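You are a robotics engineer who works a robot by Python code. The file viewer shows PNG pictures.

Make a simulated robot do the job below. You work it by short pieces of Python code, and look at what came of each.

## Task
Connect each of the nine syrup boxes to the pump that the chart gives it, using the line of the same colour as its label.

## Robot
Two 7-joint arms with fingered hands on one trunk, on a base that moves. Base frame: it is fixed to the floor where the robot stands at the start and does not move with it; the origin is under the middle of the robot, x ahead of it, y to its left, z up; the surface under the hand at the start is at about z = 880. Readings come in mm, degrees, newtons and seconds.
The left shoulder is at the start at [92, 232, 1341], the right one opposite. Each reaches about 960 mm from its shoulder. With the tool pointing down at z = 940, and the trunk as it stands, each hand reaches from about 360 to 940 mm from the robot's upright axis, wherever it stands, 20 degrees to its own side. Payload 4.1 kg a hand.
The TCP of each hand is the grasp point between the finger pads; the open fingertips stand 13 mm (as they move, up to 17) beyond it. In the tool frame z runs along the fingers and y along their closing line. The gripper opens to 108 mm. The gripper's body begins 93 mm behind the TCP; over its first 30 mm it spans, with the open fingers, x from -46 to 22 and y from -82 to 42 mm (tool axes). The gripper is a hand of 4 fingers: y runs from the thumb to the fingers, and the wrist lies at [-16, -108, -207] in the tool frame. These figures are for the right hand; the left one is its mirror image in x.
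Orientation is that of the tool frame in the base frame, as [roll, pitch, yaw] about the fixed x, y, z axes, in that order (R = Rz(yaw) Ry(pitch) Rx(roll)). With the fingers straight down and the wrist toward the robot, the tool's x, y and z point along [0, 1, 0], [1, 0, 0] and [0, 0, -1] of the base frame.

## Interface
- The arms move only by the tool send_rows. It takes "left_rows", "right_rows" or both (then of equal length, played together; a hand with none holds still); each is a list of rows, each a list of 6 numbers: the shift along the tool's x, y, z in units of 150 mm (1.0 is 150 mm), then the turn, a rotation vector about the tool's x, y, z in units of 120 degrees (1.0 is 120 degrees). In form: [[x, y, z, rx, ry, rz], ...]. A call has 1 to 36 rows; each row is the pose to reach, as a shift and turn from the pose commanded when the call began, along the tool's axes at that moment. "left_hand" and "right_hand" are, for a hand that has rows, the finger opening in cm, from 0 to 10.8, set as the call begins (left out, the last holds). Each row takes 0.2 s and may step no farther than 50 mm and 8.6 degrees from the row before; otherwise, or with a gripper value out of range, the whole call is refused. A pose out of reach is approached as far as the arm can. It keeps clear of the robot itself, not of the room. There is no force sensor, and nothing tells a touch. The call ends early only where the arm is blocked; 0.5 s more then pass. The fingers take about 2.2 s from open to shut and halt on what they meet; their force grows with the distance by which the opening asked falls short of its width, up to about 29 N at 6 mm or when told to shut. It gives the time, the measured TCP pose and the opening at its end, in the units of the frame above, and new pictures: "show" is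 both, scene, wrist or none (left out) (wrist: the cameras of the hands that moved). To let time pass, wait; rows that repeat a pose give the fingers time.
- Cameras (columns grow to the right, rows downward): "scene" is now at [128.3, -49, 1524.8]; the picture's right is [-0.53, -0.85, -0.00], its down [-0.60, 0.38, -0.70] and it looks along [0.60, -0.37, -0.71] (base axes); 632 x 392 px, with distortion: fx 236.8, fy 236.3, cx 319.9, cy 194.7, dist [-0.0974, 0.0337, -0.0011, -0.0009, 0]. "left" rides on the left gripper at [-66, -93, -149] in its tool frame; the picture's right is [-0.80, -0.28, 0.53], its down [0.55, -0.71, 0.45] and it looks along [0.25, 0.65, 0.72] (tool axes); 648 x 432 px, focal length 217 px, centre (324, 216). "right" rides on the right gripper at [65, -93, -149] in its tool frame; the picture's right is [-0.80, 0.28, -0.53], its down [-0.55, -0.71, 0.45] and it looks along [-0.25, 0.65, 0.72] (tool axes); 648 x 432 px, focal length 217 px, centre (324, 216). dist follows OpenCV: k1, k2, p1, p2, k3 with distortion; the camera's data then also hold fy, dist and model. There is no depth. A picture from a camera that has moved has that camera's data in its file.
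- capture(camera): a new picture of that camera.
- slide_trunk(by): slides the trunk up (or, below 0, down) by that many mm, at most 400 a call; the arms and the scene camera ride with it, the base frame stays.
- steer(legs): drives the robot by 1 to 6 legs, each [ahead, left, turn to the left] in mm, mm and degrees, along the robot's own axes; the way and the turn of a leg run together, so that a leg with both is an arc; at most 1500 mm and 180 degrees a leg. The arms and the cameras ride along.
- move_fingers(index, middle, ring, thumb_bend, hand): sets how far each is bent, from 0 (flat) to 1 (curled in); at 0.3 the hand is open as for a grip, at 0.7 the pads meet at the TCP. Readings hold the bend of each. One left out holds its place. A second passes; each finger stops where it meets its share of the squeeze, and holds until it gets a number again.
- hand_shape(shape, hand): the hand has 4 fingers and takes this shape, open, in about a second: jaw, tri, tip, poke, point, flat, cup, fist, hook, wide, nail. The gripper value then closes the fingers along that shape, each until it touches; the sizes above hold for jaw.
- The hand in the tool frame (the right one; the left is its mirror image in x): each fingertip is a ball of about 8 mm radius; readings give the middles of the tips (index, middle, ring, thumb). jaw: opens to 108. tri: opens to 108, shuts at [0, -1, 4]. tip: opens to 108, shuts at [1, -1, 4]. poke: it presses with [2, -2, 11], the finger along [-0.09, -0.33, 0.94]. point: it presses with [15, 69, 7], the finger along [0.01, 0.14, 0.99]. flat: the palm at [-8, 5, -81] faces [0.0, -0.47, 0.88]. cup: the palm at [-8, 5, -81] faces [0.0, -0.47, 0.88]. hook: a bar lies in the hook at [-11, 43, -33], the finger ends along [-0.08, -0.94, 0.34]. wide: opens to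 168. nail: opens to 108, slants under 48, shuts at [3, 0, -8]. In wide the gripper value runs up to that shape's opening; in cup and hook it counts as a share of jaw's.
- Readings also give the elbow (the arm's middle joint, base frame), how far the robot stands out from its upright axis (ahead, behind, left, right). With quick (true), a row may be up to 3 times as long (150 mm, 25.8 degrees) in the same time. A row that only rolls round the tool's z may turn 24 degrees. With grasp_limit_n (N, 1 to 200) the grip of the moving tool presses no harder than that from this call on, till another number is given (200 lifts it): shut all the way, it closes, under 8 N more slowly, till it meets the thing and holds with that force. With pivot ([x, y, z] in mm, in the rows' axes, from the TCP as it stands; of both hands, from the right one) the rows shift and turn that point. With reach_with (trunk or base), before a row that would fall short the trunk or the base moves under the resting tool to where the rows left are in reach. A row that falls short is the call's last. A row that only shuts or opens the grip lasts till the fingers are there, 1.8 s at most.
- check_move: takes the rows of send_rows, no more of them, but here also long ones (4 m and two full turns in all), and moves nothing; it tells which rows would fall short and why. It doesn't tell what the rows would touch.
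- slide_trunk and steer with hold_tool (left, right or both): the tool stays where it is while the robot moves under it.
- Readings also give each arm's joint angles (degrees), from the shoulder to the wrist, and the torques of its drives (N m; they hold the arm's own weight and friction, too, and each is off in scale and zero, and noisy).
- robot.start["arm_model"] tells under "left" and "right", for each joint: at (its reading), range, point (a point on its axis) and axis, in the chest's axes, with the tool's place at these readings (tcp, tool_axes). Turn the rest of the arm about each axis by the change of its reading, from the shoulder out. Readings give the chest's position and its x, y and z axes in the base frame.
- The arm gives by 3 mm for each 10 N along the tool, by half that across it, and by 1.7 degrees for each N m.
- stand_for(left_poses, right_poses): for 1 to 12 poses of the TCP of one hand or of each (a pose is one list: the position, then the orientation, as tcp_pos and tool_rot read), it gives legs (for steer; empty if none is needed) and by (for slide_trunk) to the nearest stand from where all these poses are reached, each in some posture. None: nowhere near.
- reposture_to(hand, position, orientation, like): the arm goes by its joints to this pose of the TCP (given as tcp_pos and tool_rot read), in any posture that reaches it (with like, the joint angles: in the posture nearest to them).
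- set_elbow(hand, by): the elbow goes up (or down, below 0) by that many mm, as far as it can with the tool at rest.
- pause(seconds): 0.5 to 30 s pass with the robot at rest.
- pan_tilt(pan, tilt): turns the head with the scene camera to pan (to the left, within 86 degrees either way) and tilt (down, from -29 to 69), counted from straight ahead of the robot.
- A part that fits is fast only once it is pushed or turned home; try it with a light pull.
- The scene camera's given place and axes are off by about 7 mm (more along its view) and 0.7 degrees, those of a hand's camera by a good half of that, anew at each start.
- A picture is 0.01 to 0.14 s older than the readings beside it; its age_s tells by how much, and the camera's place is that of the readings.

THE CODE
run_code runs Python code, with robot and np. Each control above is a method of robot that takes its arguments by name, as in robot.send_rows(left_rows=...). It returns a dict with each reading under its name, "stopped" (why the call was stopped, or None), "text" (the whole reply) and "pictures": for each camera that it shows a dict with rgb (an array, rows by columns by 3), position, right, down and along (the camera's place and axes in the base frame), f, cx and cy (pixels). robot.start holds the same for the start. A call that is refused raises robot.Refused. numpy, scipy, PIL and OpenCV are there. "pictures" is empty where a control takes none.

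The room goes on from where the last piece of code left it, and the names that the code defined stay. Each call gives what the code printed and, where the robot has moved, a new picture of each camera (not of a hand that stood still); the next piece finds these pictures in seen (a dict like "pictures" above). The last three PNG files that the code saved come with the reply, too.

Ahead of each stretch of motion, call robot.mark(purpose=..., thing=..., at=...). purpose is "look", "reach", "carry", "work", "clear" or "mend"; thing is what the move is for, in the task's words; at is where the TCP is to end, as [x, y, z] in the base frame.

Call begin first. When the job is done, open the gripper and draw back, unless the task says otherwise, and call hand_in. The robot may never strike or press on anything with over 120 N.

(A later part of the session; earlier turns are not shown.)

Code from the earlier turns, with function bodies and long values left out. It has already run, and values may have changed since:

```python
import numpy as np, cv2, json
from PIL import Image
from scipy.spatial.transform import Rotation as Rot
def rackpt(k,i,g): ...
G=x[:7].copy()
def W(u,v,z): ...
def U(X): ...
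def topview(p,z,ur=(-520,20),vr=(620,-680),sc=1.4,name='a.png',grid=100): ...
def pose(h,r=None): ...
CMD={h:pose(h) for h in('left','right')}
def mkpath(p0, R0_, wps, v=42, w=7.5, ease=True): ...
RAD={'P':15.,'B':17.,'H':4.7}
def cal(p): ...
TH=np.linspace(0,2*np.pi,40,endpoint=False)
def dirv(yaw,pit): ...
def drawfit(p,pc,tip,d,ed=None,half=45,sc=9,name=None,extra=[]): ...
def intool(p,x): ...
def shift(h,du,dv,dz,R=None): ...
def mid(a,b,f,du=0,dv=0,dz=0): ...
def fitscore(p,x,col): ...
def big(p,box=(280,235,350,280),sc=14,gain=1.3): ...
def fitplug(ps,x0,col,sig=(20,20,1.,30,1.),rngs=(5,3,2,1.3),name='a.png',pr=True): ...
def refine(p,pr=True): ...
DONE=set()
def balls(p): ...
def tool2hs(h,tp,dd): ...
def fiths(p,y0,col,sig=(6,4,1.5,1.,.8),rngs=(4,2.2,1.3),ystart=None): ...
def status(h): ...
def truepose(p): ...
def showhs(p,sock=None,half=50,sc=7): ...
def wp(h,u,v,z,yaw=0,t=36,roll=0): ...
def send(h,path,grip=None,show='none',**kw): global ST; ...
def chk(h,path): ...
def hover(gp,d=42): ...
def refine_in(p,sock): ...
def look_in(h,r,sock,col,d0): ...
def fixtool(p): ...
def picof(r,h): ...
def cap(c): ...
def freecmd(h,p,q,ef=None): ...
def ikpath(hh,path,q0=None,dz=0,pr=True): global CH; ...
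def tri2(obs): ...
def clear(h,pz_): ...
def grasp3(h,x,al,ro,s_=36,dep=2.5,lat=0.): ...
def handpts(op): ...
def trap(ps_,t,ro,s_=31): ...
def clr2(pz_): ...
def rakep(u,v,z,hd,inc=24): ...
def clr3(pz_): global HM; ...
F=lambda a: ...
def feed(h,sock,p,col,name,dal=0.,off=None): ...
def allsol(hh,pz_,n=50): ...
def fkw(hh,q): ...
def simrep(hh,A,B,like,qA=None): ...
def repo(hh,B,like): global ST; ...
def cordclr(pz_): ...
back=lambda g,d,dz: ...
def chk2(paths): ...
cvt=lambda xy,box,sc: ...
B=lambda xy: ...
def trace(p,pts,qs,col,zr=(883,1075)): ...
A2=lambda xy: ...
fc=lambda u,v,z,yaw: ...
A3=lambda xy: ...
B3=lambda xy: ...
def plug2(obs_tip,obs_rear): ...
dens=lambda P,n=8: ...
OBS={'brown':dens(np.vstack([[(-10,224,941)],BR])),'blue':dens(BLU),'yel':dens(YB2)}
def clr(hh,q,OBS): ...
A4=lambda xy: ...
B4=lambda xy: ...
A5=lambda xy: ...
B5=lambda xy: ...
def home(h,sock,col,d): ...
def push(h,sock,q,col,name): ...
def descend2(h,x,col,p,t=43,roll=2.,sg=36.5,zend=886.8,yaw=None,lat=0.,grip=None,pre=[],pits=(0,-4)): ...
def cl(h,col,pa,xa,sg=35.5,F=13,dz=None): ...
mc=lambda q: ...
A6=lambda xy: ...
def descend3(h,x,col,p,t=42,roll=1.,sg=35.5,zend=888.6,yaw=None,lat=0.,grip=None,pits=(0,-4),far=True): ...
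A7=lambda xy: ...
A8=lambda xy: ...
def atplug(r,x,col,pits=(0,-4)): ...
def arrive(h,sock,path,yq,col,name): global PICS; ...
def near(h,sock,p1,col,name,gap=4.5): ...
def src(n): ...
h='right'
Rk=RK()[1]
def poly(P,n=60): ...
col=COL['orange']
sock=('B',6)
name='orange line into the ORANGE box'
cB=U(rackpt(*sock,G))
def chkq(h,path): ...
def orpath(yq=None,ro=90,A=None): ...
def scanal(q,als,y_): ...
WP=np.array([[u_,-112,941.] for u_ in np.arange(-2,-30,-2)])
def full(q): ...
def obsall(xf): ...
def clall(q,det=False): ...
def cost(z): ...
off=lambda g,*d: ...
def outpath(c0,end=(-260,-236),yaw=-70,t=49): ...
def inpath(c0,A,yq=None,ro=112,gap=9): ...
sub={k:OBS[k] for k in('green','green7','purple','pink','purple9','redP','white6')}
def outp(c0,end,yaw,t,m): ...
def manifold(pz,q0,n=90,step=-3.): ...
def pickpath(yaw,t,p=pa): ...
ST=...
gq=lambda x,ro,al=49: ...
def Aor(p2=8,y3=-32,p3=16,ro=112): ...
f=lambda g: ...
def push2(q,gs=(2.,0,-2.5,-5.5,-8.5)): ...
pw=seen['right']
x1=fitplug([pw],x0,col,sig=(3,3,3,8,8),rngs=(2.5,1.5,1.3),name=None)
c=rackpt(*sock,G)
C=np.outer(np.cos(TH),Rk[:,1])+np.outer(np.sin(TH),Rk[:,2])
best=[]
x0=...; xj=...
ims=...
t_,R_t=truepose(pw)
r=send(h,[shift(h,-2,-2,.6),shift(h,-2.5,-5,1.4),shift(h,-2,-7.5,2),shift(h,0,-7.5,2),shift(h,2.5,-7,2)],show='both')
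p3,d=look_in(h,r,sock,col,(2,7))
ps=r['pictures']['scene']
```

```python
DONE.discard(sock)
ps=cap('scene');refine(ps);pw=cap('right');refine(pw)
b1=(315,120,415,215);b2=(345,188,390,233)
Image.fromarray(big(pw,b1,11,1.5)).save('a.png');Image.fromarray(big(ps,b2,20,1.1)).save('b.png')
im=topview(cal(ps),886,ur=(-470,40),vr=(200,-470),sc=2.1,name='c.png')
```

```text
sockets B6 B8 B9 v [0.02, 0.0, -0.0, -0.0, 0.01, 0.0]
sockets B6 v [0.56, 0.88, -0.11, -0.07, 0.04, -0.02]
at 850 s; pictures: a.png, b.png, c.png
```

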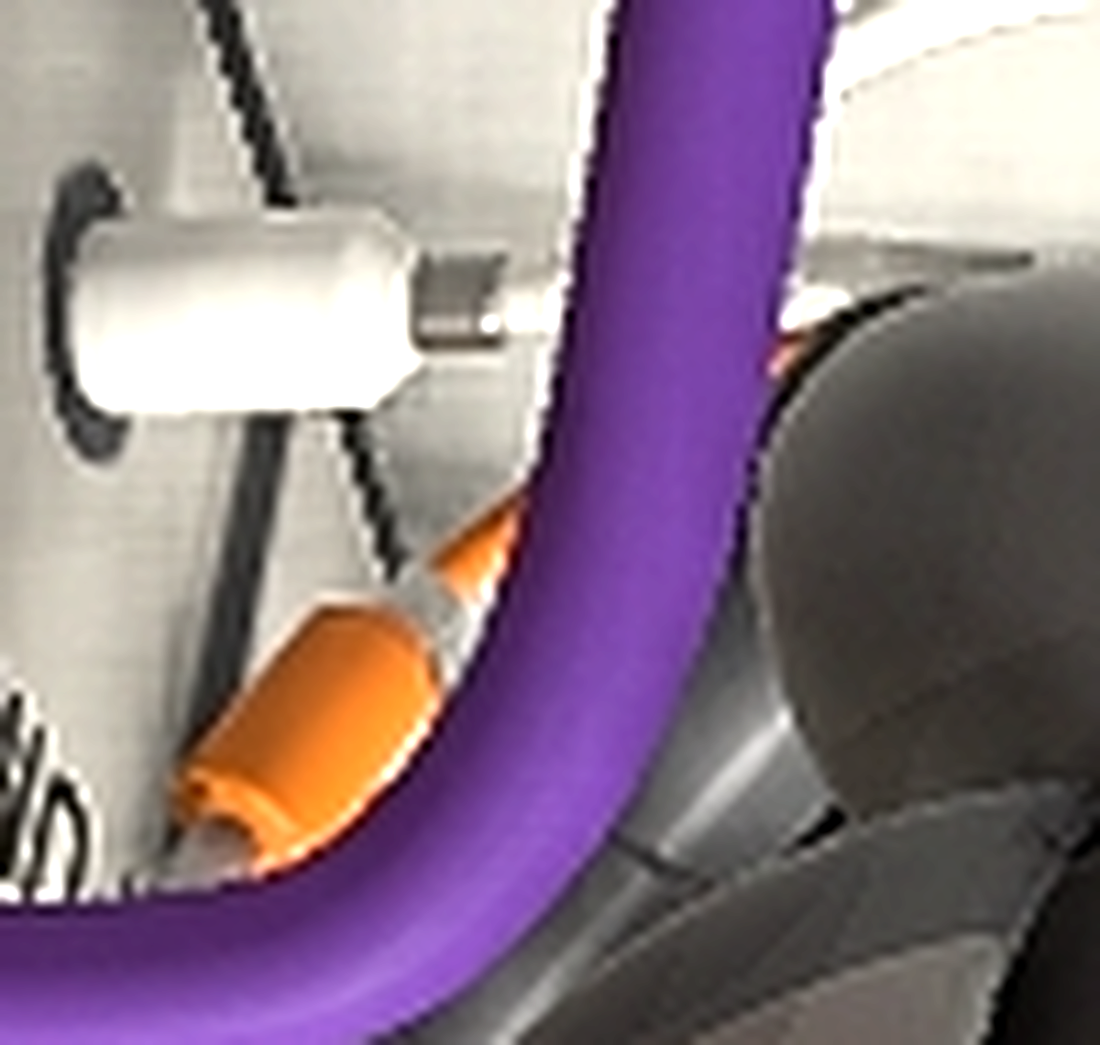

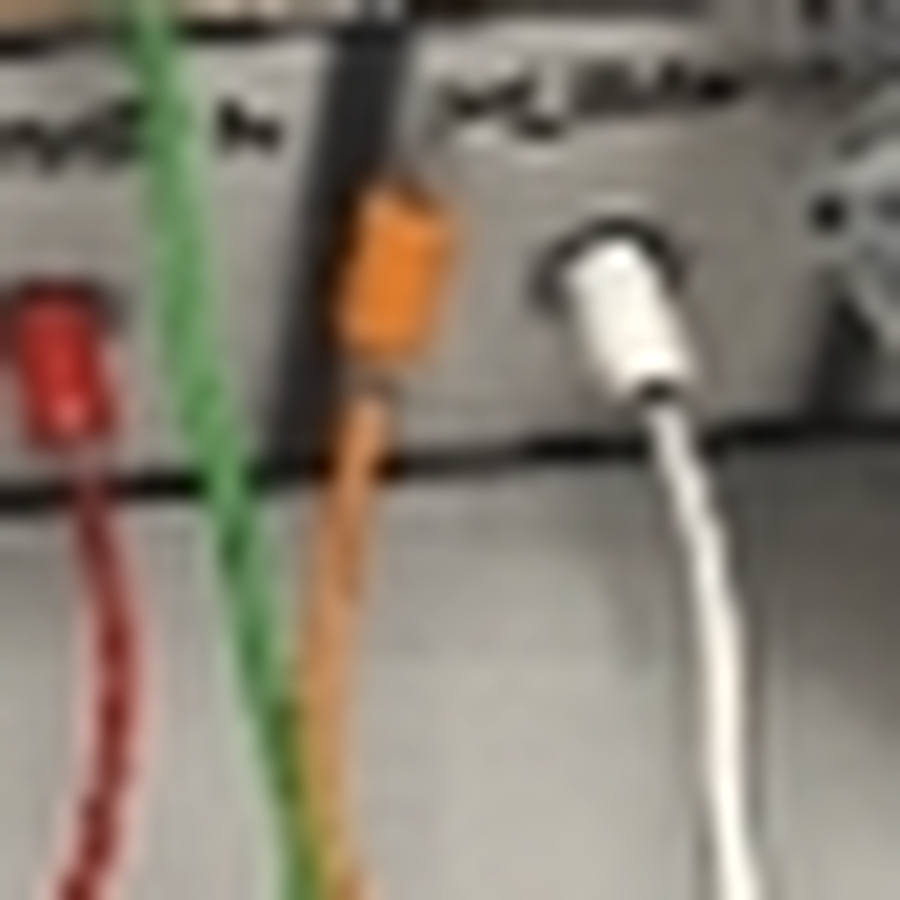

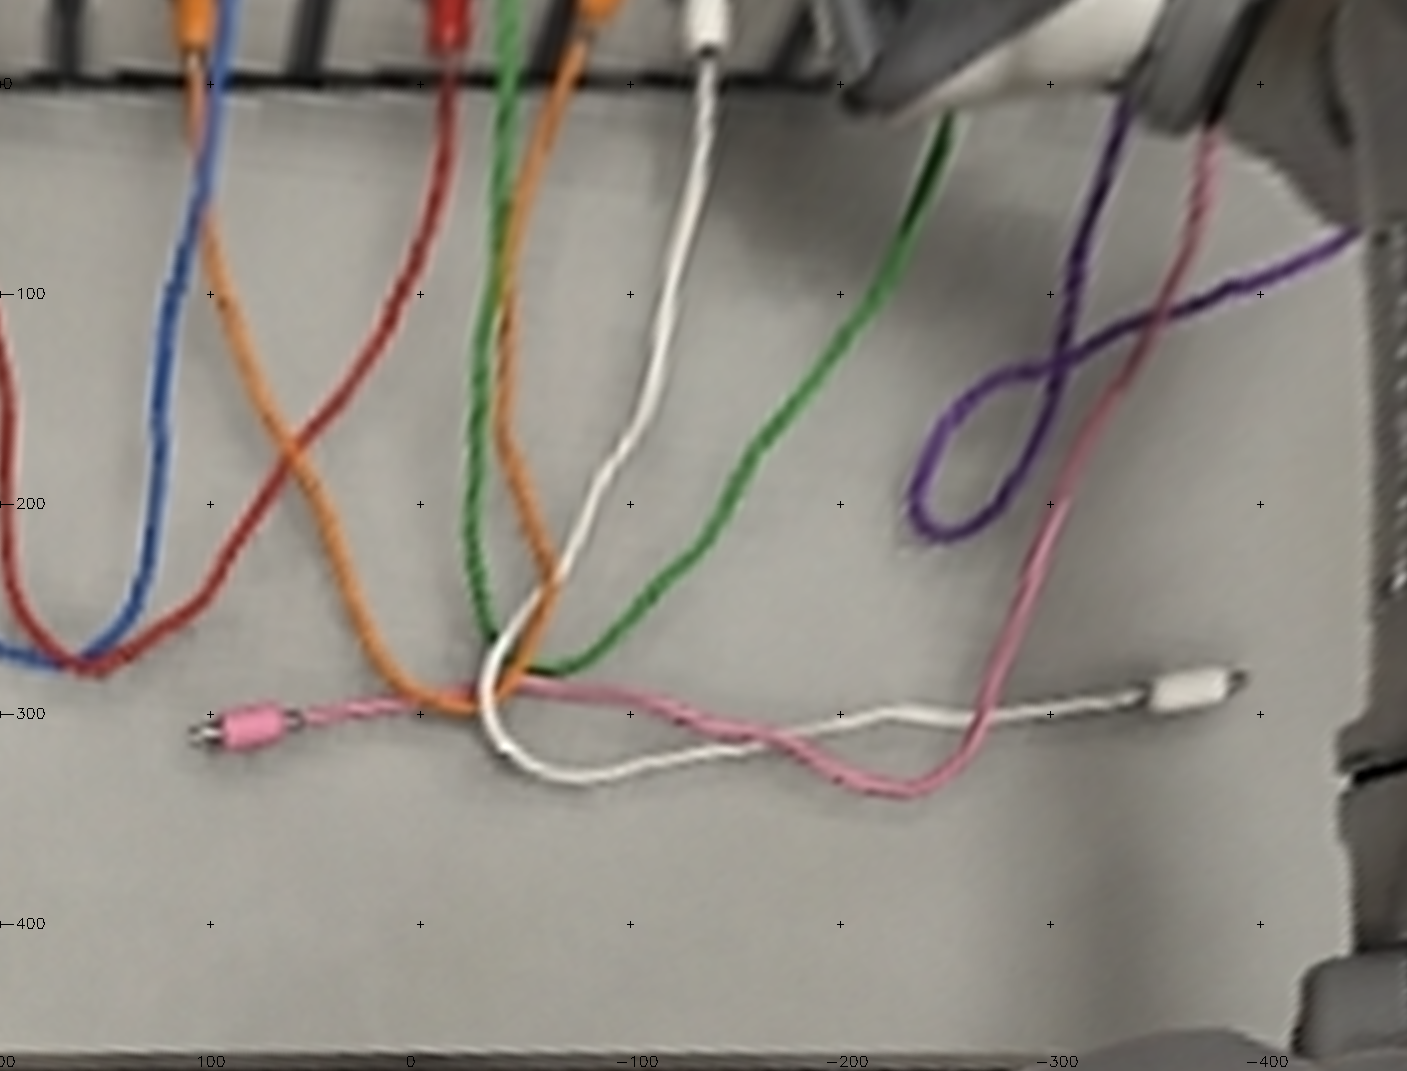

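```python
fr=tri2([(pw,cvt((235,840),b1,11)),(ps,cvt((407,215),b2,20))]);rr_=tri2([(pw,cvt((420,600),b1,11)),(ps,cvt((375,385),b2,20))]);print(U(fr),U(rr_),np.linalg.norm(fr-rr_))
d=(U(fr)-U(rr_));d/=np.linalg.norm(d);x0=np.r_[U(fr)+d*14,np.degrees(np.arctan2(d[1],d[0])),np.degrees(np.arcsin(d[2]))];print(x0)
xf=fitplug([pw,ps],x0,col,sig=(3,3,3,10,8),rngs=(2.5,1.5,1.3),name='a.png')
for s_ in(0,14,25,35,45,55): print(s_,U(W(*xf[:3])-dirv(*xf[3:])*s_))
```

```text
[ -9.2 -65.2 972.9] [-23.5 -60.  939.7] 36.464795425159416
[ -3.7 -67.1 985.6 -19.9  65.4]
plug [ -2.6 -67.1 986.1 -16.5  64. ] med 0.19 n 85
0 [ -2.6 -67.1 986.1]
14 [ -8.5 -65.3 973.6]
25 [-13.1 -64.  963.7]
35 [-17.3 -62.7 954.7]
45 [-21.5 -61.5 945.7]
55 [-25.7 -60.2 936.7]
at 850 s; pictures: a.png
```

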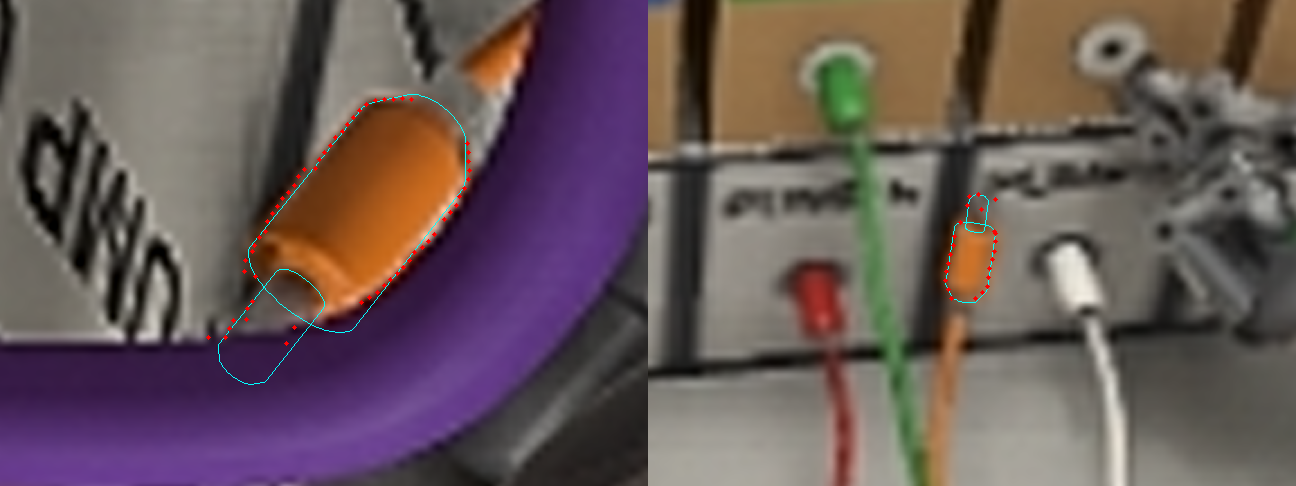

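```python
import time
LO=np.array([[-26,-60,936],[-36,-56,917],[-55,-50,900],[-90,-42,888],[-130,-38,885],[-180,-42,886],[-235,-60,893.]])
OBS['white6']=poly([(-30,-112,941),(-50,-112,940),(-110,-107,928),(-160,-100,908),(-190,-84,898),(-240,-60,888),(-290,-32,896)]);sub['white6']=OBS['white6']
RP=np.array([[u_,0,941.] for u_ in np.arange(-2,-30,-2)]);WP2=WP;WP=np.vstack([WP2[:14],RP])
OP,OR_,OI=obsall(xf);res_=[]
for al in(-30,-20,-10,0,10,20,30):
    for ro in(0,10,20,30,40,50,60,70):
        g=grasp3(h,xf,al,ro,35,1.5);res_.append((round(clall(g),1),round(min(clall(hover(g,d)) for d in(15,30,45)),1),al,ro,clall(g,True)))
for a_ in sorted(res_,key=lambda a:-min(a[0],a[1]+3))[:14]: print(a_)
```

```text
(np.float64(1.9), np.float64(8.0), -30, 30, {'or': (5, 0), 'orl': (13, 5), 'wplug': (10, 6), 'green': (14, 4), 'table': 60, 'rack': 4})
(np.float64(1.9), np.float64(8.6), -20, 30, {'or': (5, 0), 'orl': (13, 5), 'wplug': (8, 6), 'white6': (12, 13), 'green': (13, 4), 'table': 60, 'rack': 4})
(np.float64(1.9), np.float64(8.9), -10, 30, {'or': (5, 0), 'orl': (13, 5), 'wplug': (7, 6), 'white6': (4, 13), 'green': (12, 16), 'table': 58, 'rack': 4})
(np.float64(-1.4), np.float64(6.4), -30, 40, {'or': (5, 0), 'orl': (13, 5), 'wplug': (8, 6), 'white6': (15, 13), 'table': 59, 'rack': 1})
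(np.float64(-1.4), np.float64(8.4), -20, 40, {'or': (5, 0), 'orl': (13, 5), 'wplug': (6, 6), 'white6': (5, 13), 'table': 59, 'rack': 1})
(np.float64(-2.5), np.float64(-5.4), -20, 20, {'or': (5, 0), 'orl': (13, 5), 'wplug': (11, 6), 'green': (-2, 4), 'table': 62, 'rack': 7})
(np.float64(-3.2), np.float64(-1.5), -30, 20, {'or': (5, 0), 'orl': (13, 5), 'wplug': (12, 6), 'green': (-3, 4), 'table': 62, 'rack': 7})
(np.float64(-4.4), np.float64(4.4), -20, 50, {'or': (5, 0), 'orl': (13, 5), 'wplug': (5, 6), 'white6': (0, 13), 'table': 58, 'rack': -2})
(np.float64(-4.6), np.float64(-0.0), 0, 30, {'or': (5, 0), 'orl': (13, 0), 'wplug': (5, 6), 'white6': (-5, 14), 'green': (-2, 16), 'table': 46, 'rack': 4})
(np.float64(-5.1), np.float64(3.5), -10, 40, {'or': (5, 0), 'orl': (13, 5), 'wplug': (4, 6), 'white6': (-5, 13), 'table': 53, 'rack': 1})
(np.float64(-5.2), np.float64(1.7), -30, 50, {'or': (5, 0), 'orl': (13, 5), 'wplug': (6, 6), 'white6': (10, 13), 'table': 58, 'rack': -3})
(np.float64(-6.3), np.float64(-4.6), 20, 0, {'or': (5, 0), 'orl': (13, 0), 'wplug': (0, 2), 'redP': (-6, 3), 'table': 29, 'rack': 3})
(np.float64(-6.6), np.float64(-9.3), 0, 40, {'or': (5, 0), 'orl': (13, 0), 'wplug': (2, 6), 'white6': (-7, 14), 'table': 43, 'rack': 1})
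(np.float64(-2.9), np.float64(-9.6), 10, 40, {'or': (5, 0), 'orl': (13, 0), 'wplug': (1, 7), 'white6': (-3, 14), 'green': (5, 17), 'table': 29, 'rack': 1})
at 850 s; pictures: none, as the robot has not moved
```

```python
res_=[]
for al in(-25,-18,-12):
    for ro in(24,28,32):
        for s_ in(35,38):
            g=grasp3(h,xf,al,ro,s_,1.5);res_.append((round(clall(g),1),round(min(clall(hover(g,d)) for d in(15,30,45)),1),al,ro,s_,clall(g,True)))
for a_ in sorted(res_,key=lambda a:-min(a[0],a[1]+3))[:5]: print(a_)
g=grasp3(h,xf,-18,28,37,1.5);print((Rk.T@g[1]).round(2),np.degrees((Rot.from_matrix(CMD[h][1]).inv()*Rot.from_matrix(g[1])).magnitude()))
hv=hover(g,40);c0=CMD[h]
path=mkpath(*c0,[off(c0,-40,8,0),(W(-105,-100,1040),mid(c0,hv,.45)[1]),(hover(g,75)[0],mid(c0,hv,.9)[1]),hv],v=40,w=8);print(len(path),[round(clall(q)) for q in path]);print(chkq(h,path+[g]))
o=ikpath(h,path+[g])
```

```text
(np.float64(3.8), np.float64(8.3), -25, 28, 38, {'or': (5, 0), 'orl': (12, 5), 'wplug': (8, 6), 'green': (9, 4), 'table': 58, 'rack': 6})
(np.float64(3.8), np.float64(8.6), -18, 28, 38, {'or': (5, 0), 'orl': (12, 5), 'wplug': (7, 6), 'white6': (10, 13), 'green': (9, 4), 'table': 58, 'rack': 6})
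(np.float64(3.8), np.float64(8.1), -12, 28, 38, {'or': (5, 0), 'orl': (12, 5), 'wplug': (6, 6), 'white6': (5, 13), 'green': (8, 16), 'table': 58, 'rack': 6})
(np.float64(3.3), np.float64(3.7), -25, 24, 38, {'or': (5, 0), 'orl': (12, 5), 'wplug': (9, 6), 'green': (3, 4), 'table': 58, 'rack': 7})
(np.float64(3.2), np.float64(1.3), -18, 24, 38, {'or': (5, 0), 'orl': (12, 5), 'wplug': (8, 6), 'white6': (13, 13), 'green': (3, 4), 'table': 58, 'rack': 7})
[[ 0.7  0.1  0.7]
 [-0.1 -1.   0.2]
 [ 0.7 -0.2 -0.7]] 100.24197857883665
16 [23, 42, 54, 62, 64, 67, 70, 74, 71, 67, 62, 56, 47, 34, 24, 21]
(True, 'every row is in reach')
max err 0 bad rows [] min margin 20 last [11, -3, 11, 88, -37, -59, 117]
at 850 s; pictures: scene
```

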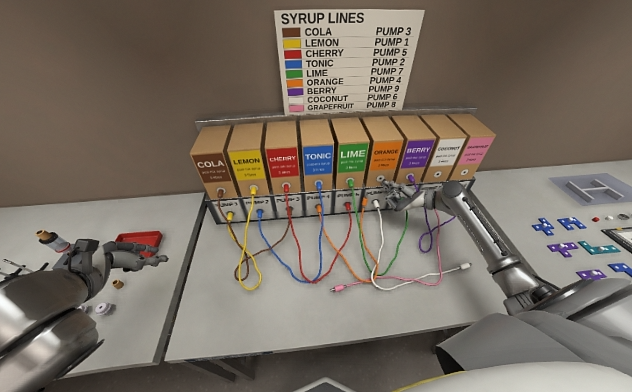

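```python
robot.mark(purpose='mend',thing='orange line: pick up its fallen plug',at=list(map(float,g[0])))
r=send(h,path,grip=3.1,show='wrist');ph=picof(r,h);refine(ph);status(h)
xg=fitplug([pw,ph],xf,col,sig=(3,3,3,10,8),rngs=(4,2.5,1.5,1.3),name='a.png')
```

```text
r 16 rows err [ 1.  -1.7  0.1] open 28.9 q [  6  29 -22 101 -19 -78 148]
sockets B6 B8 v [0.12, -0.55, -0.16, 0.05, 0.0, -0.01]
pinch [-44.8 -72.5 978.6] [[0.4, 22.4, 4.5], [-9.1, -3.8, -51.3], [-27.2, -7.6, -59.4], [-1.9, -23.6, 2.9]] [7.6, 7.1, 3.03, 7.53, -1.1, 0.3, 0.17] t 854.2
plug [ -3.6 -69.3 987.2 -27.4  65.3] med 0.18 n 158
at 854 s; pictures: scene, right, a.png
```

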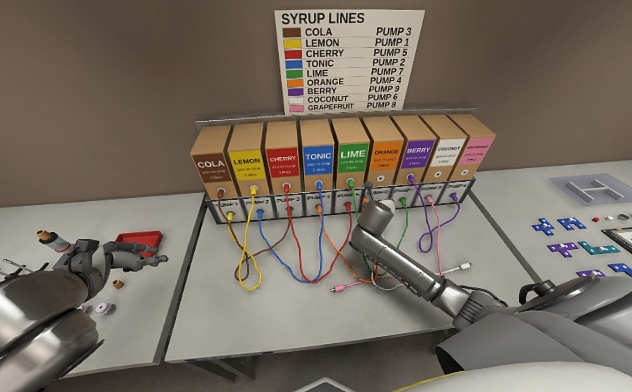

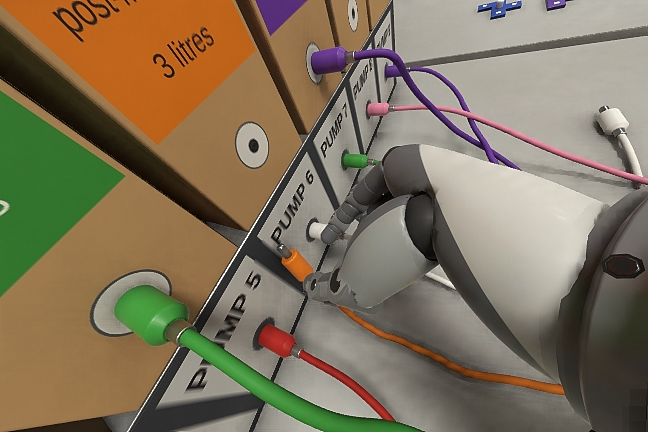

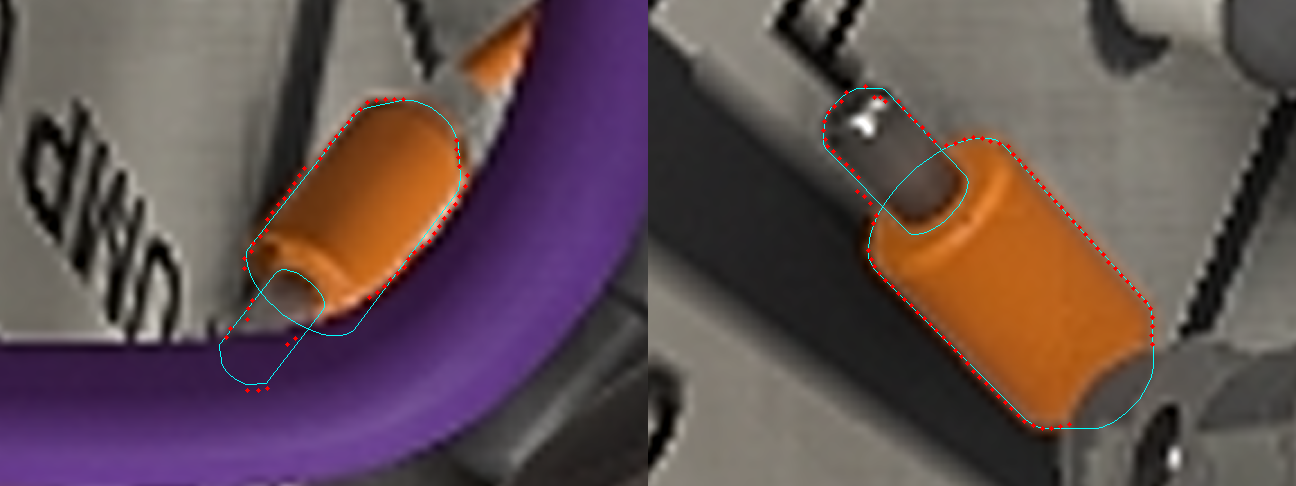

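```python
xf=xg.copy();OP,OR_,OI=obsall(xf)
for ro in(32,36,40): print(ro,clall(grasp3(h,xf,-16,ro,36,1.5),True))
g=freecmd(h,ph,grasp3(h,xf,-16,37,36,1.5),ef=[.5,-1.5,0])
path=[mid(CMD[h],g,.4),mid(CMD[h],g,.75),mid(CMD[h],g,.93),g]
if chk(h,path):
    r=send(h,path,show='wrist');pa=picof(r,h);refine(pa);status(h)
    xa=fitplug([pa],xf,col,sig=(1.5,1.5,1.5,6,4),rngs=(4,2.5,1.5,1.3),name=None);pa['yy']=tool2hs(h,*intool(pa,xa));print(pa['yy'],'prior',tool2hs(h,*intool(pa,xf)))
    Image.fromarray(drawfit(pa,cal(pa),W(*xa[:3]),dirv(*xa[3:]),half=50,sc=7,extra=balls(pa))).save('a.png')
```

```text
32 {'or': (5, 0), 'orl': (13, 5), 'wplug': (8, 6), 'white6': (13, 13), 'green': (1, 16), 'table': 60, 'rack': 7}
36 {'or': (5, 0), 'orl': (13, 5), 'wplug': (7, 6), 'white6': (9, 13), 'green': (7, 4), 'table': 60, 'rack': 5}
40 {'or': (5, 0), 'orl': (13, 5), 'wplug': (6, 6), 'white6': (5, 13), 'green': (13, 4), 'table': 59, 'rack': 4}
4 every row is in reach
r 4 rows err [ 1.6 -0.8  0.9] open 28.9 q [  7  23 -20  91 -26 -70 154]
sockets B6 v [-0.46, -0.27, -0.28, 0.02, -0.03, -0.01]
pinch [-16.2 -60.4 955.3] [[0.4, 22.4, 4.5], [-9.1, -3.8, -51.3], [-27.2, -7.6, -59.4], [-1.9, -23.6, 2.9]] [8.31, 5.75, 2.72, 8.32, -1.1, 0.09, 0.07] t 855.3
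plug [ -5.1 -68.2 988.3 -27.2  65.1] med 0.17 n 117
[-15.7   0.2  35.5   0.    2.2] prior [-15.9   0.1  35.3   1.5   0.6]
at 855 s; pictures: scene, right, a.png
```

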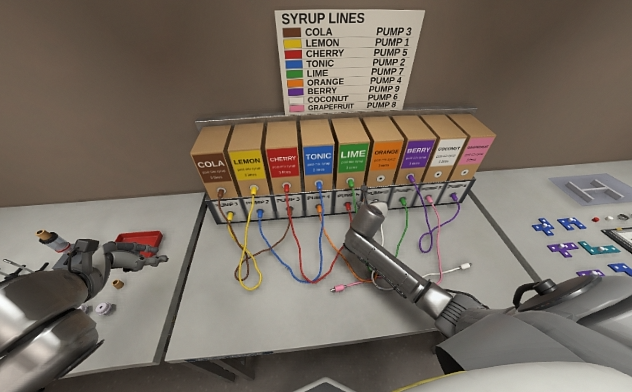

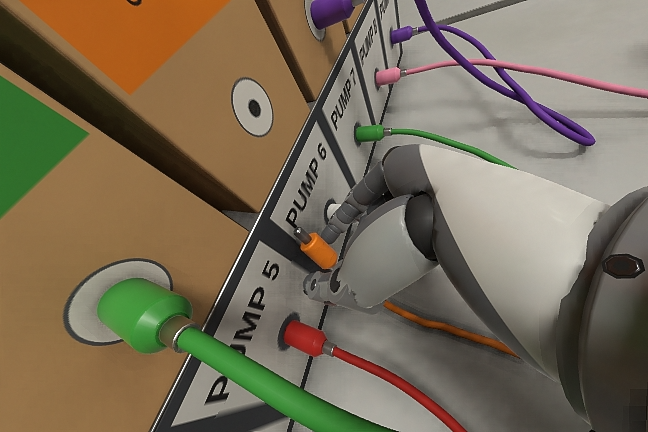

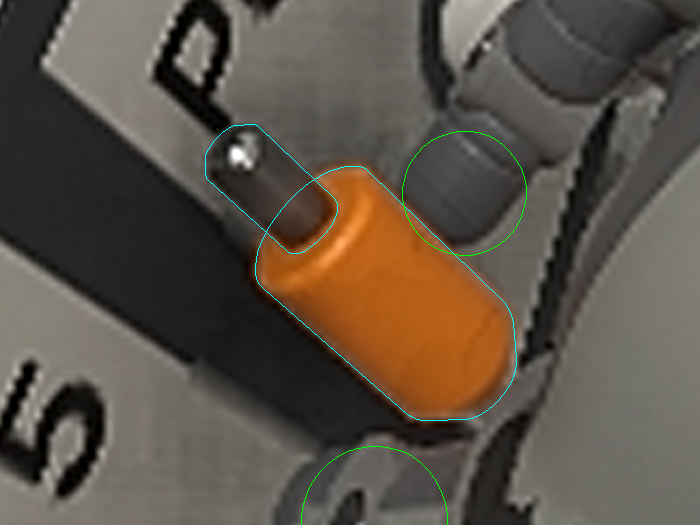

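```python
r=send(h,[CMD[h]]*4,grip=0,show='wrist',grasp_limit_n=10);status(h)
Rb=picof(r,h);refine(Rb,False);y=fiths(Rb,[-16,0,35,Rb['tips'][[0,3],1].mean()-.5,1.],col,sig=(4,6,3,.4,2.5));print(y,Rb['score'],'hrel',y[4]+Rb['tips'][[0,3],2].mean()*.8-3.2)
Image.fromarray(showhs(Rb,half=40,sc=7)).save('b.png')
gq=lambda x,ro,al=-16:grasp3(h,np.array(x,float),al,ro,35,1.)
c0=CMD[h];path=mkpath(*c0,[off(c0,-14,0,4),gq([-65,-88,1015,-29,52],32),gq([-145,-168,1012,-43,38],20),gq([-208,-220,955,-58,28],6),gq([-219,-223,911,-62,24],1)],v=42,w=7.8)
print(len(path),[min((v[0],k[:2]) for k,v in full(q).items()) for q in path]);print(chkq(h,path));o=ikpath(h,path)
```

```text
r 4 rows err [ 1.7 -0.9  0.8] open 12.1 q [  7  23 -20  91 -26 -70 154]
pinch [-16.2 -60.5 955.2] [[1.7, 14.1, 4.3], [-9.0, -4.0, -61.0], [-26.7, -6.7, -69.3], [-0.3, -12.0, 3.1]] [8.5, 6.06, 2.45, 8.24, -1.1, 0.14, 0.05] t 857.4
[-11.7  -8.   38.2   1.1   6.8] 35.024003103940316 hrel 6.544316037163386
13 [(3, 'gr'), (14, 'gr'), (21, 'gr'), (33, 'gr'), (50, 'wh'), (63, 'wh'), (70, 'gr'), (74, 'gr'), (67, 'gr'), (55, 'gr'), (42, 'ta'), (19, 'ta'), (7, 'ta')]
(True, 'every row is in reach')
max err 1 bad rows [] min margin 2 last [46, -15, 85, 78, -81, -88, 119]
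at 857 s; pictures: scene, right, b.png
```

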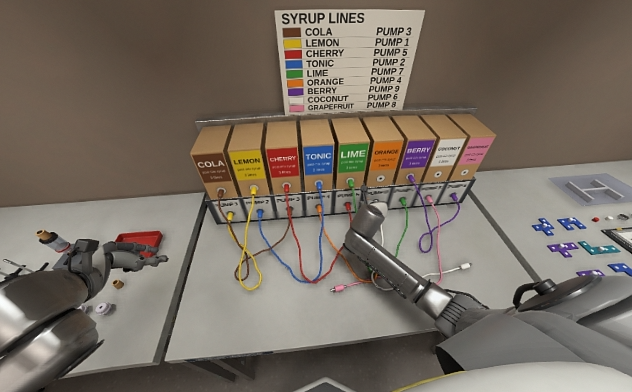

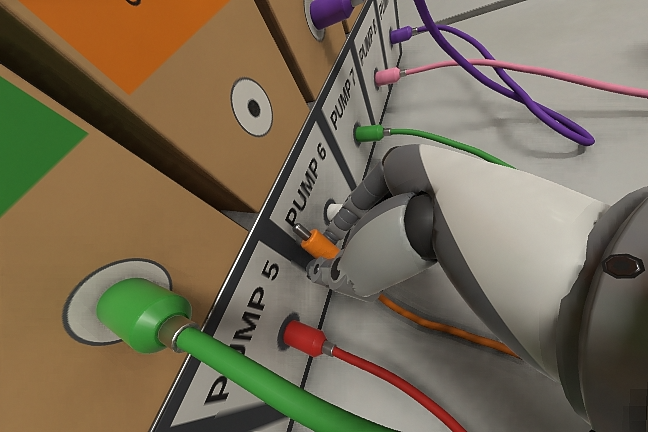

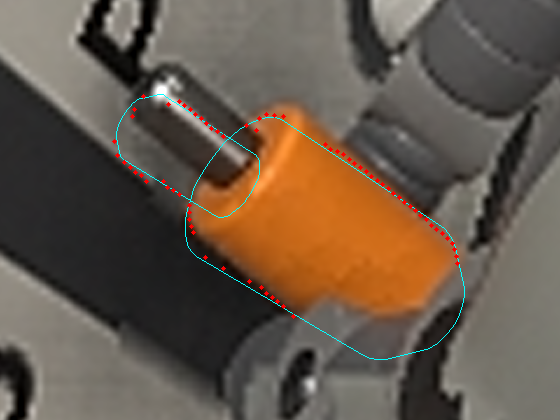

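```python
out=[]
for al in(-18,-10,-2):
    for be in(-10,-3,4):
        for dp in(3,7):
            qq=dict(Rb);yy=fiths(qq,[al,be,36,Rb['tips'][[0,3],1].mean()-.5,dp],col,sig=(4,6,3,.5,3));out.append((qq['score'],yy,qq))
out.sort(key=lambda a:-a[0]);print([(round(a[0]),a[1].round(1).tolist()) for a in out[:4]])
Image.fromarray(showhs(out[0][2],half=40,sc=7)).save('b.png')
```

```text
[(91, [-9.0, 2.2, 37.3, 0.5, 6.6]), (91, [-9.5, 2.3, 37.3, 0.4, 6.5]), (89, [-4.7, 5.0, 36.3, 1.0, 6.2]), (84, [-11.9, 0.1, 37.7, 0.8, 6.2])]
at 857 s; pictures: b.png
```

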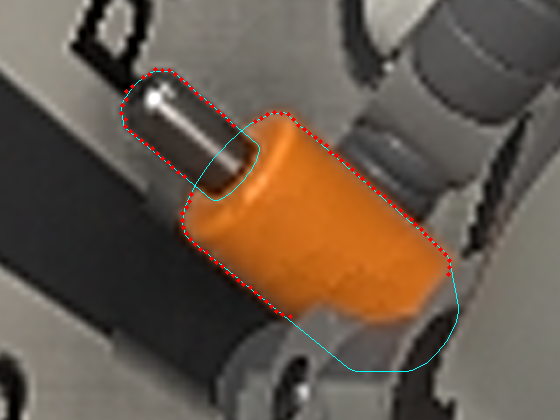

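```python
gq=lambda x,ro,al=-10:grasp3(h,np.array(x,float),al,ro,37,6.)
c0=CMD[h];path=mkpath(*c0,[off(c0,-14,0,4),gq([-65,-88,1015,-29,50],32),gq([-145,-168,1012,-43,38],20),gq([-208,-220,957,-58,28],6),gq([-219,-223,913,-62,22],1)],v=44,w=8)
print(U(path[-1][0]),mc(path[-1]))
if chk(h,path):
    robot.mark(purpose='mend',thing='orange line: lay its plug aside on the table',at=list(map(float,path[-1][0])))
    r=send(h,path,show='wrist');status(h);Rb=picof(r,h)
    Image.fromarray(big(Rb,(255,205,375,300),8,1.2)).save('b.png')
```

```text
[-234.4 -193.9  897.5] 4
12 every row is in reach
r 12 rows err [-0.9 -2.1 -0.7] open 9.4 q [  18   -4   32   83  -45 -116  136]
pinch [-233.5 -196.1  892.9] [[2.2, 5.9, 2.7], [-9.8, -2.8, -62.8], [-27.7, -3.7, -71.1], [2.4, -5.2, 1.0]] [9.28, 3.35, -2.58, 7.61, -0.94, -0.48, 0.14] t 860.3
at 861 s; pictures: scene, right, b.png
```

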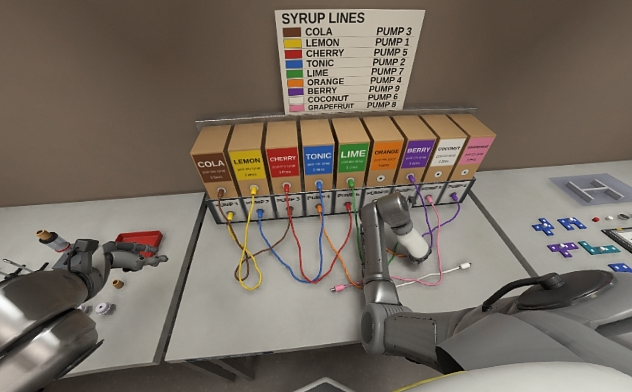

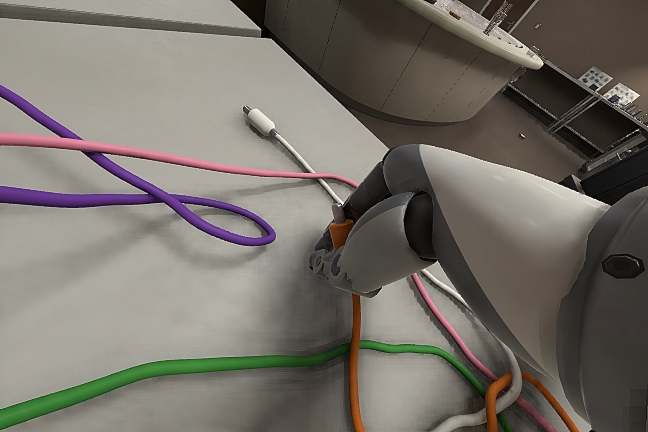

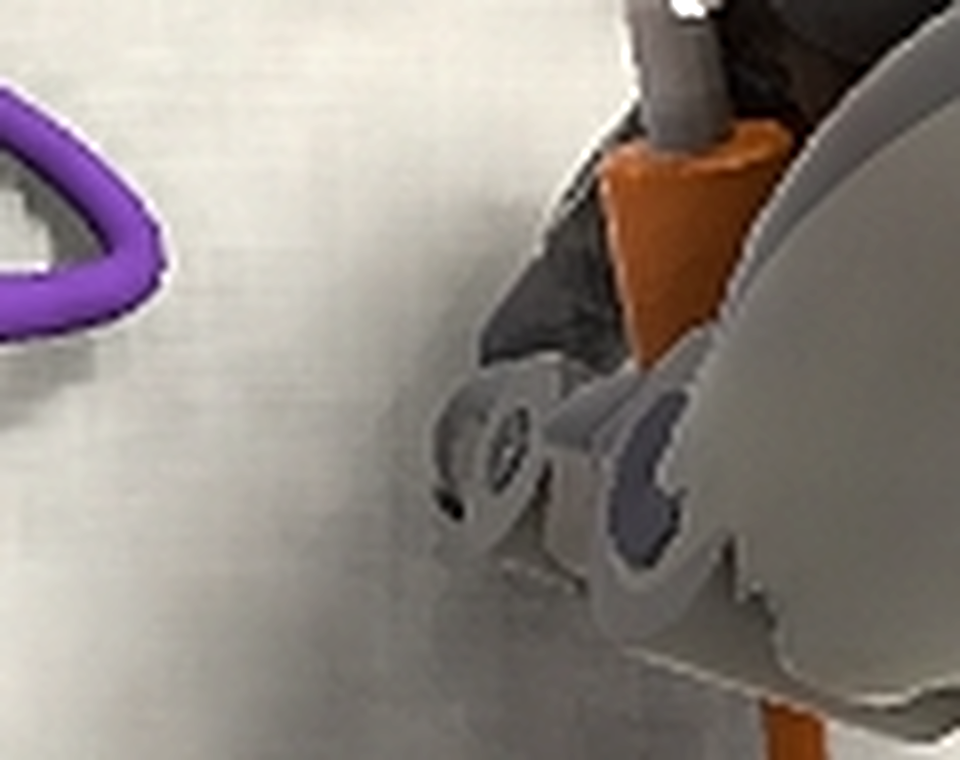

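```python
ps=cap('scene');refine(ps,False);topview(cal(ps),886,ur=(-450,20),vr=(200,-450),sc=2.1,name='c.png')
refine(Rb,False);topview(cal(Rb),888,ur=(-380,-120),vr=(20,-420),sc=3,name='a.png',grid=50)
Image.fromarray(cv2.resize(Rb['rgb'][200:,250:],None,fx=3.5,fy=3.5,interpolation=cv2.INTER_LANCZOS4)).save('b.png')
```

```text
at 863 s; pictures: c.png, a.png, b.png
```

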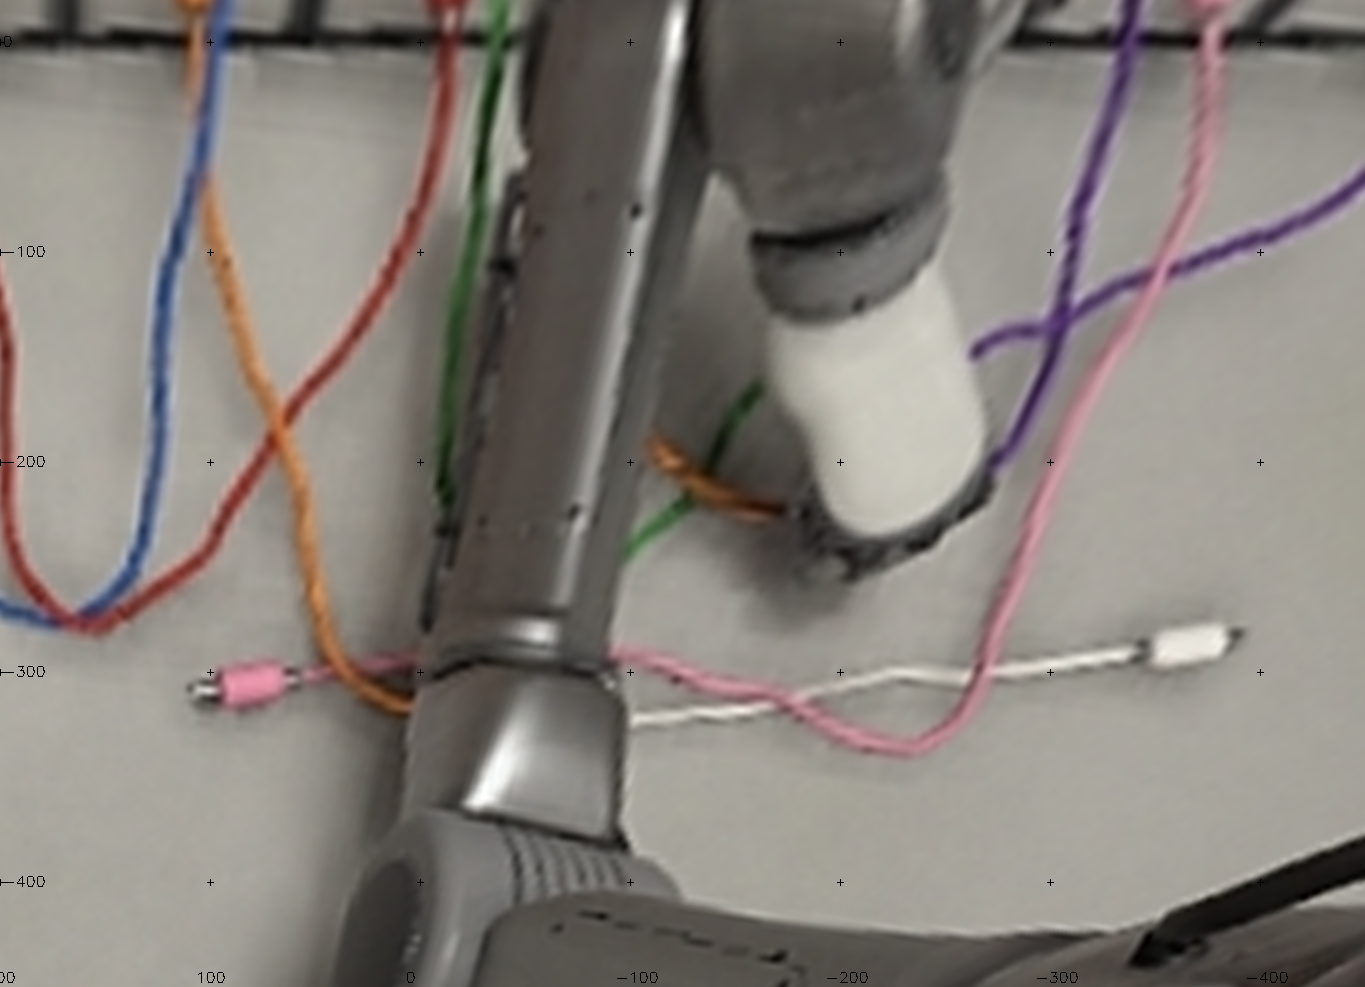

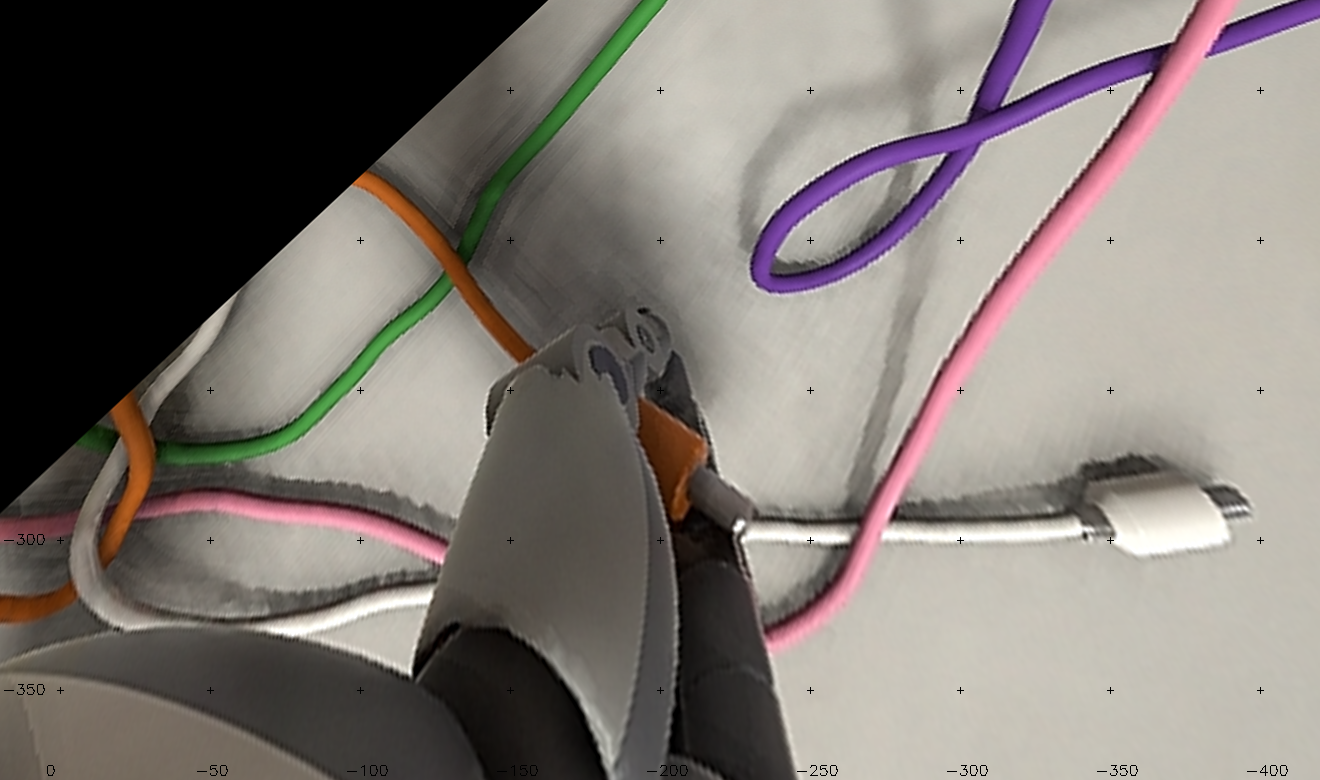

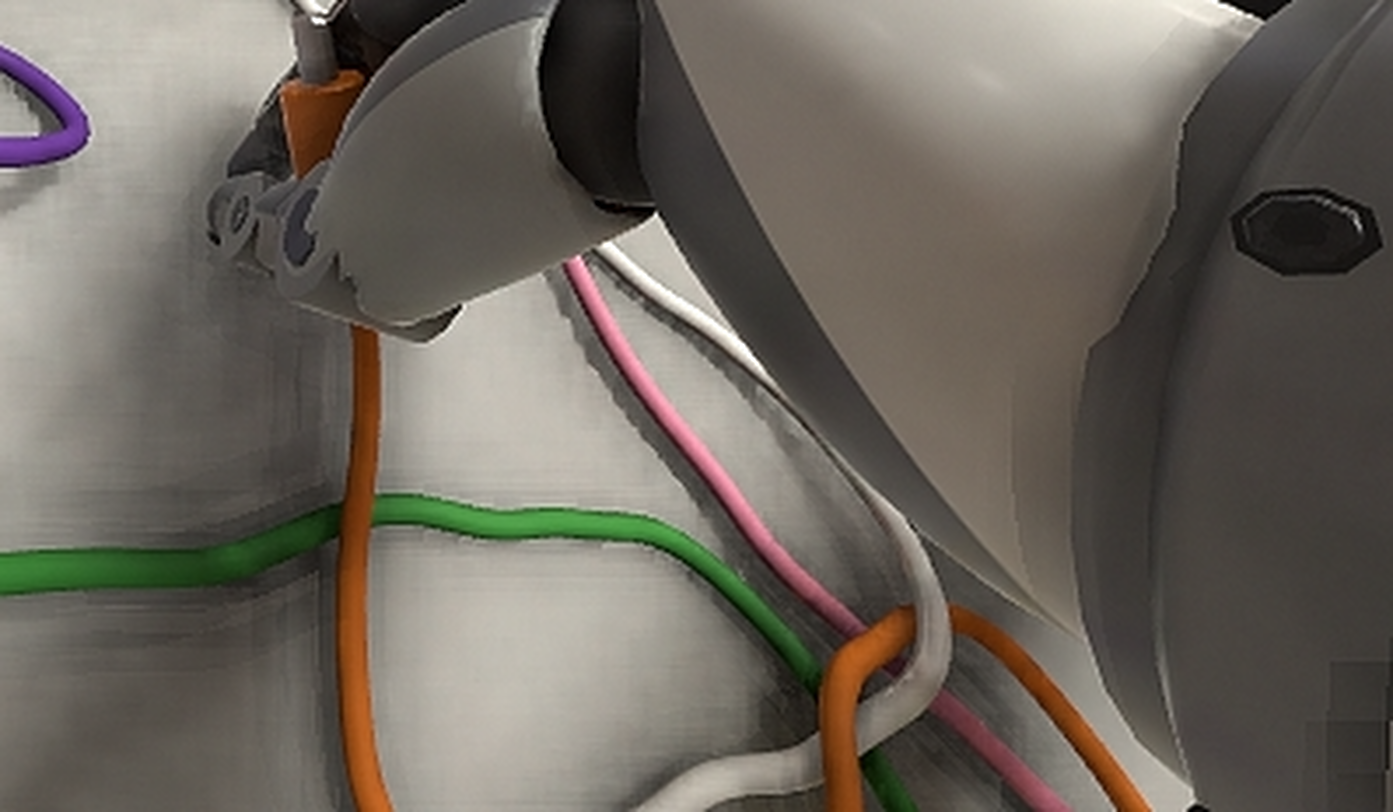

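```python
OBS['purple']=poly([(-10,-224,1061),(-45,-224,1060),(-72,-222,1054),(-110,-232,1015),(-128,-244,980),(-148,-255,950),(-178,-260,922),(-203,-252,900),(-212,-237,890),(-195,-228,890),(-165,-240,897),(-140,-275,908),(-130,-305,910)],90)
OBS['pink']=poly([(-10,-336,941),(-50,-336,940),(-110,-327,922),(-180,-305,895),(-250,-286,886),(-300,-270,890),(-325,-255,886),(-338,-232,885),(-320,-185,890),(-300,-120,886),(-288,-50,886)],80)
sub={k:OBS[k] for k in('green','green7','purple','pink','purple9','redP','white6')}
path=mkpath(*CMD[h],[wp(h,-246,-215,915,-56,14,2),wp(h,-250,-268,922,-42,18,2),wp(h,-236,-305,914,-32,20,2),wp(h,-232,-306,903,-32,20,2)],v=30,w=7)
print(len(path),[min((v[0],k[:2]) for k,v in full(q).items()) for q in path]);print(chkq(h,path))
```

```text
7 [(13, 'ta'), (26, 'ta'), (28, 'pi'), (23, 'pi'), (26, 'pi'), (16, 'pi'), (7, 'pi')]
(True, 'every row is in reach')
at 866 s; pictures: scene, right
```

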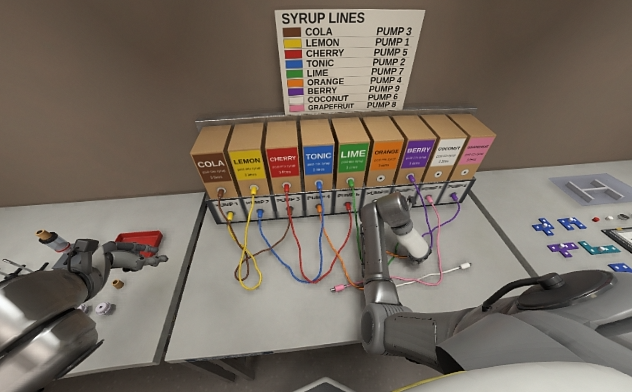

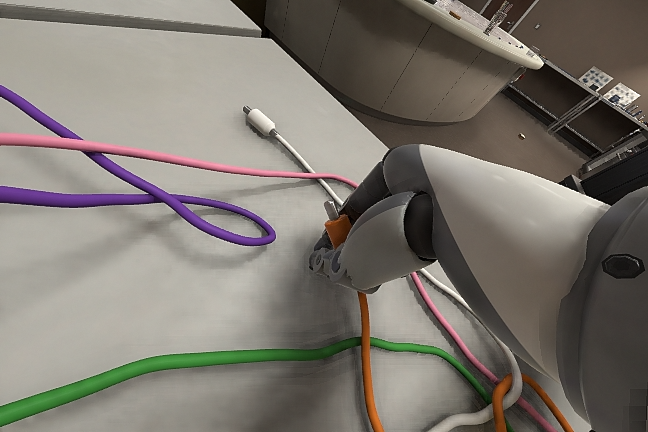

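```python
robot.mark(purpose='mend',thing='orange line: lay its plug aside on the table',at=list(map(float,path[-1][0])))
r=send(h,path,show='both');status(h);Rb=picof(r,h);refine(Rb,False)
ps=r['pictures']['scene'];ps['cam']='scene';refine(ps,False);topview(cal(ps),886,ur=(-450,20),vr=(200,-450),sc=2.1,name='c.png')
topview(cal(Rb),888,ur=(-380,-120),vr=(-20,-440),sc=3,name='a.png',grid=50)
```

```text
r 7 rows err [ 0.2 -1.7  1.4] open 3.5 q [  1   7  22  96 -33 -98 118]
pinch [-231.8 -307.7  904.4] [[1.3, 6.6, 2.6], [-9.8, -2.8, -62.8], [-27.7, -3.7, -71.1], [2.3, -5.0, 1.3]] [5.45, 6.09, 0.98, 8.69, -1.13, 0.03, 0.22] t 868.7
at 869 s; pictures: scene, right, c.png, a.png
```

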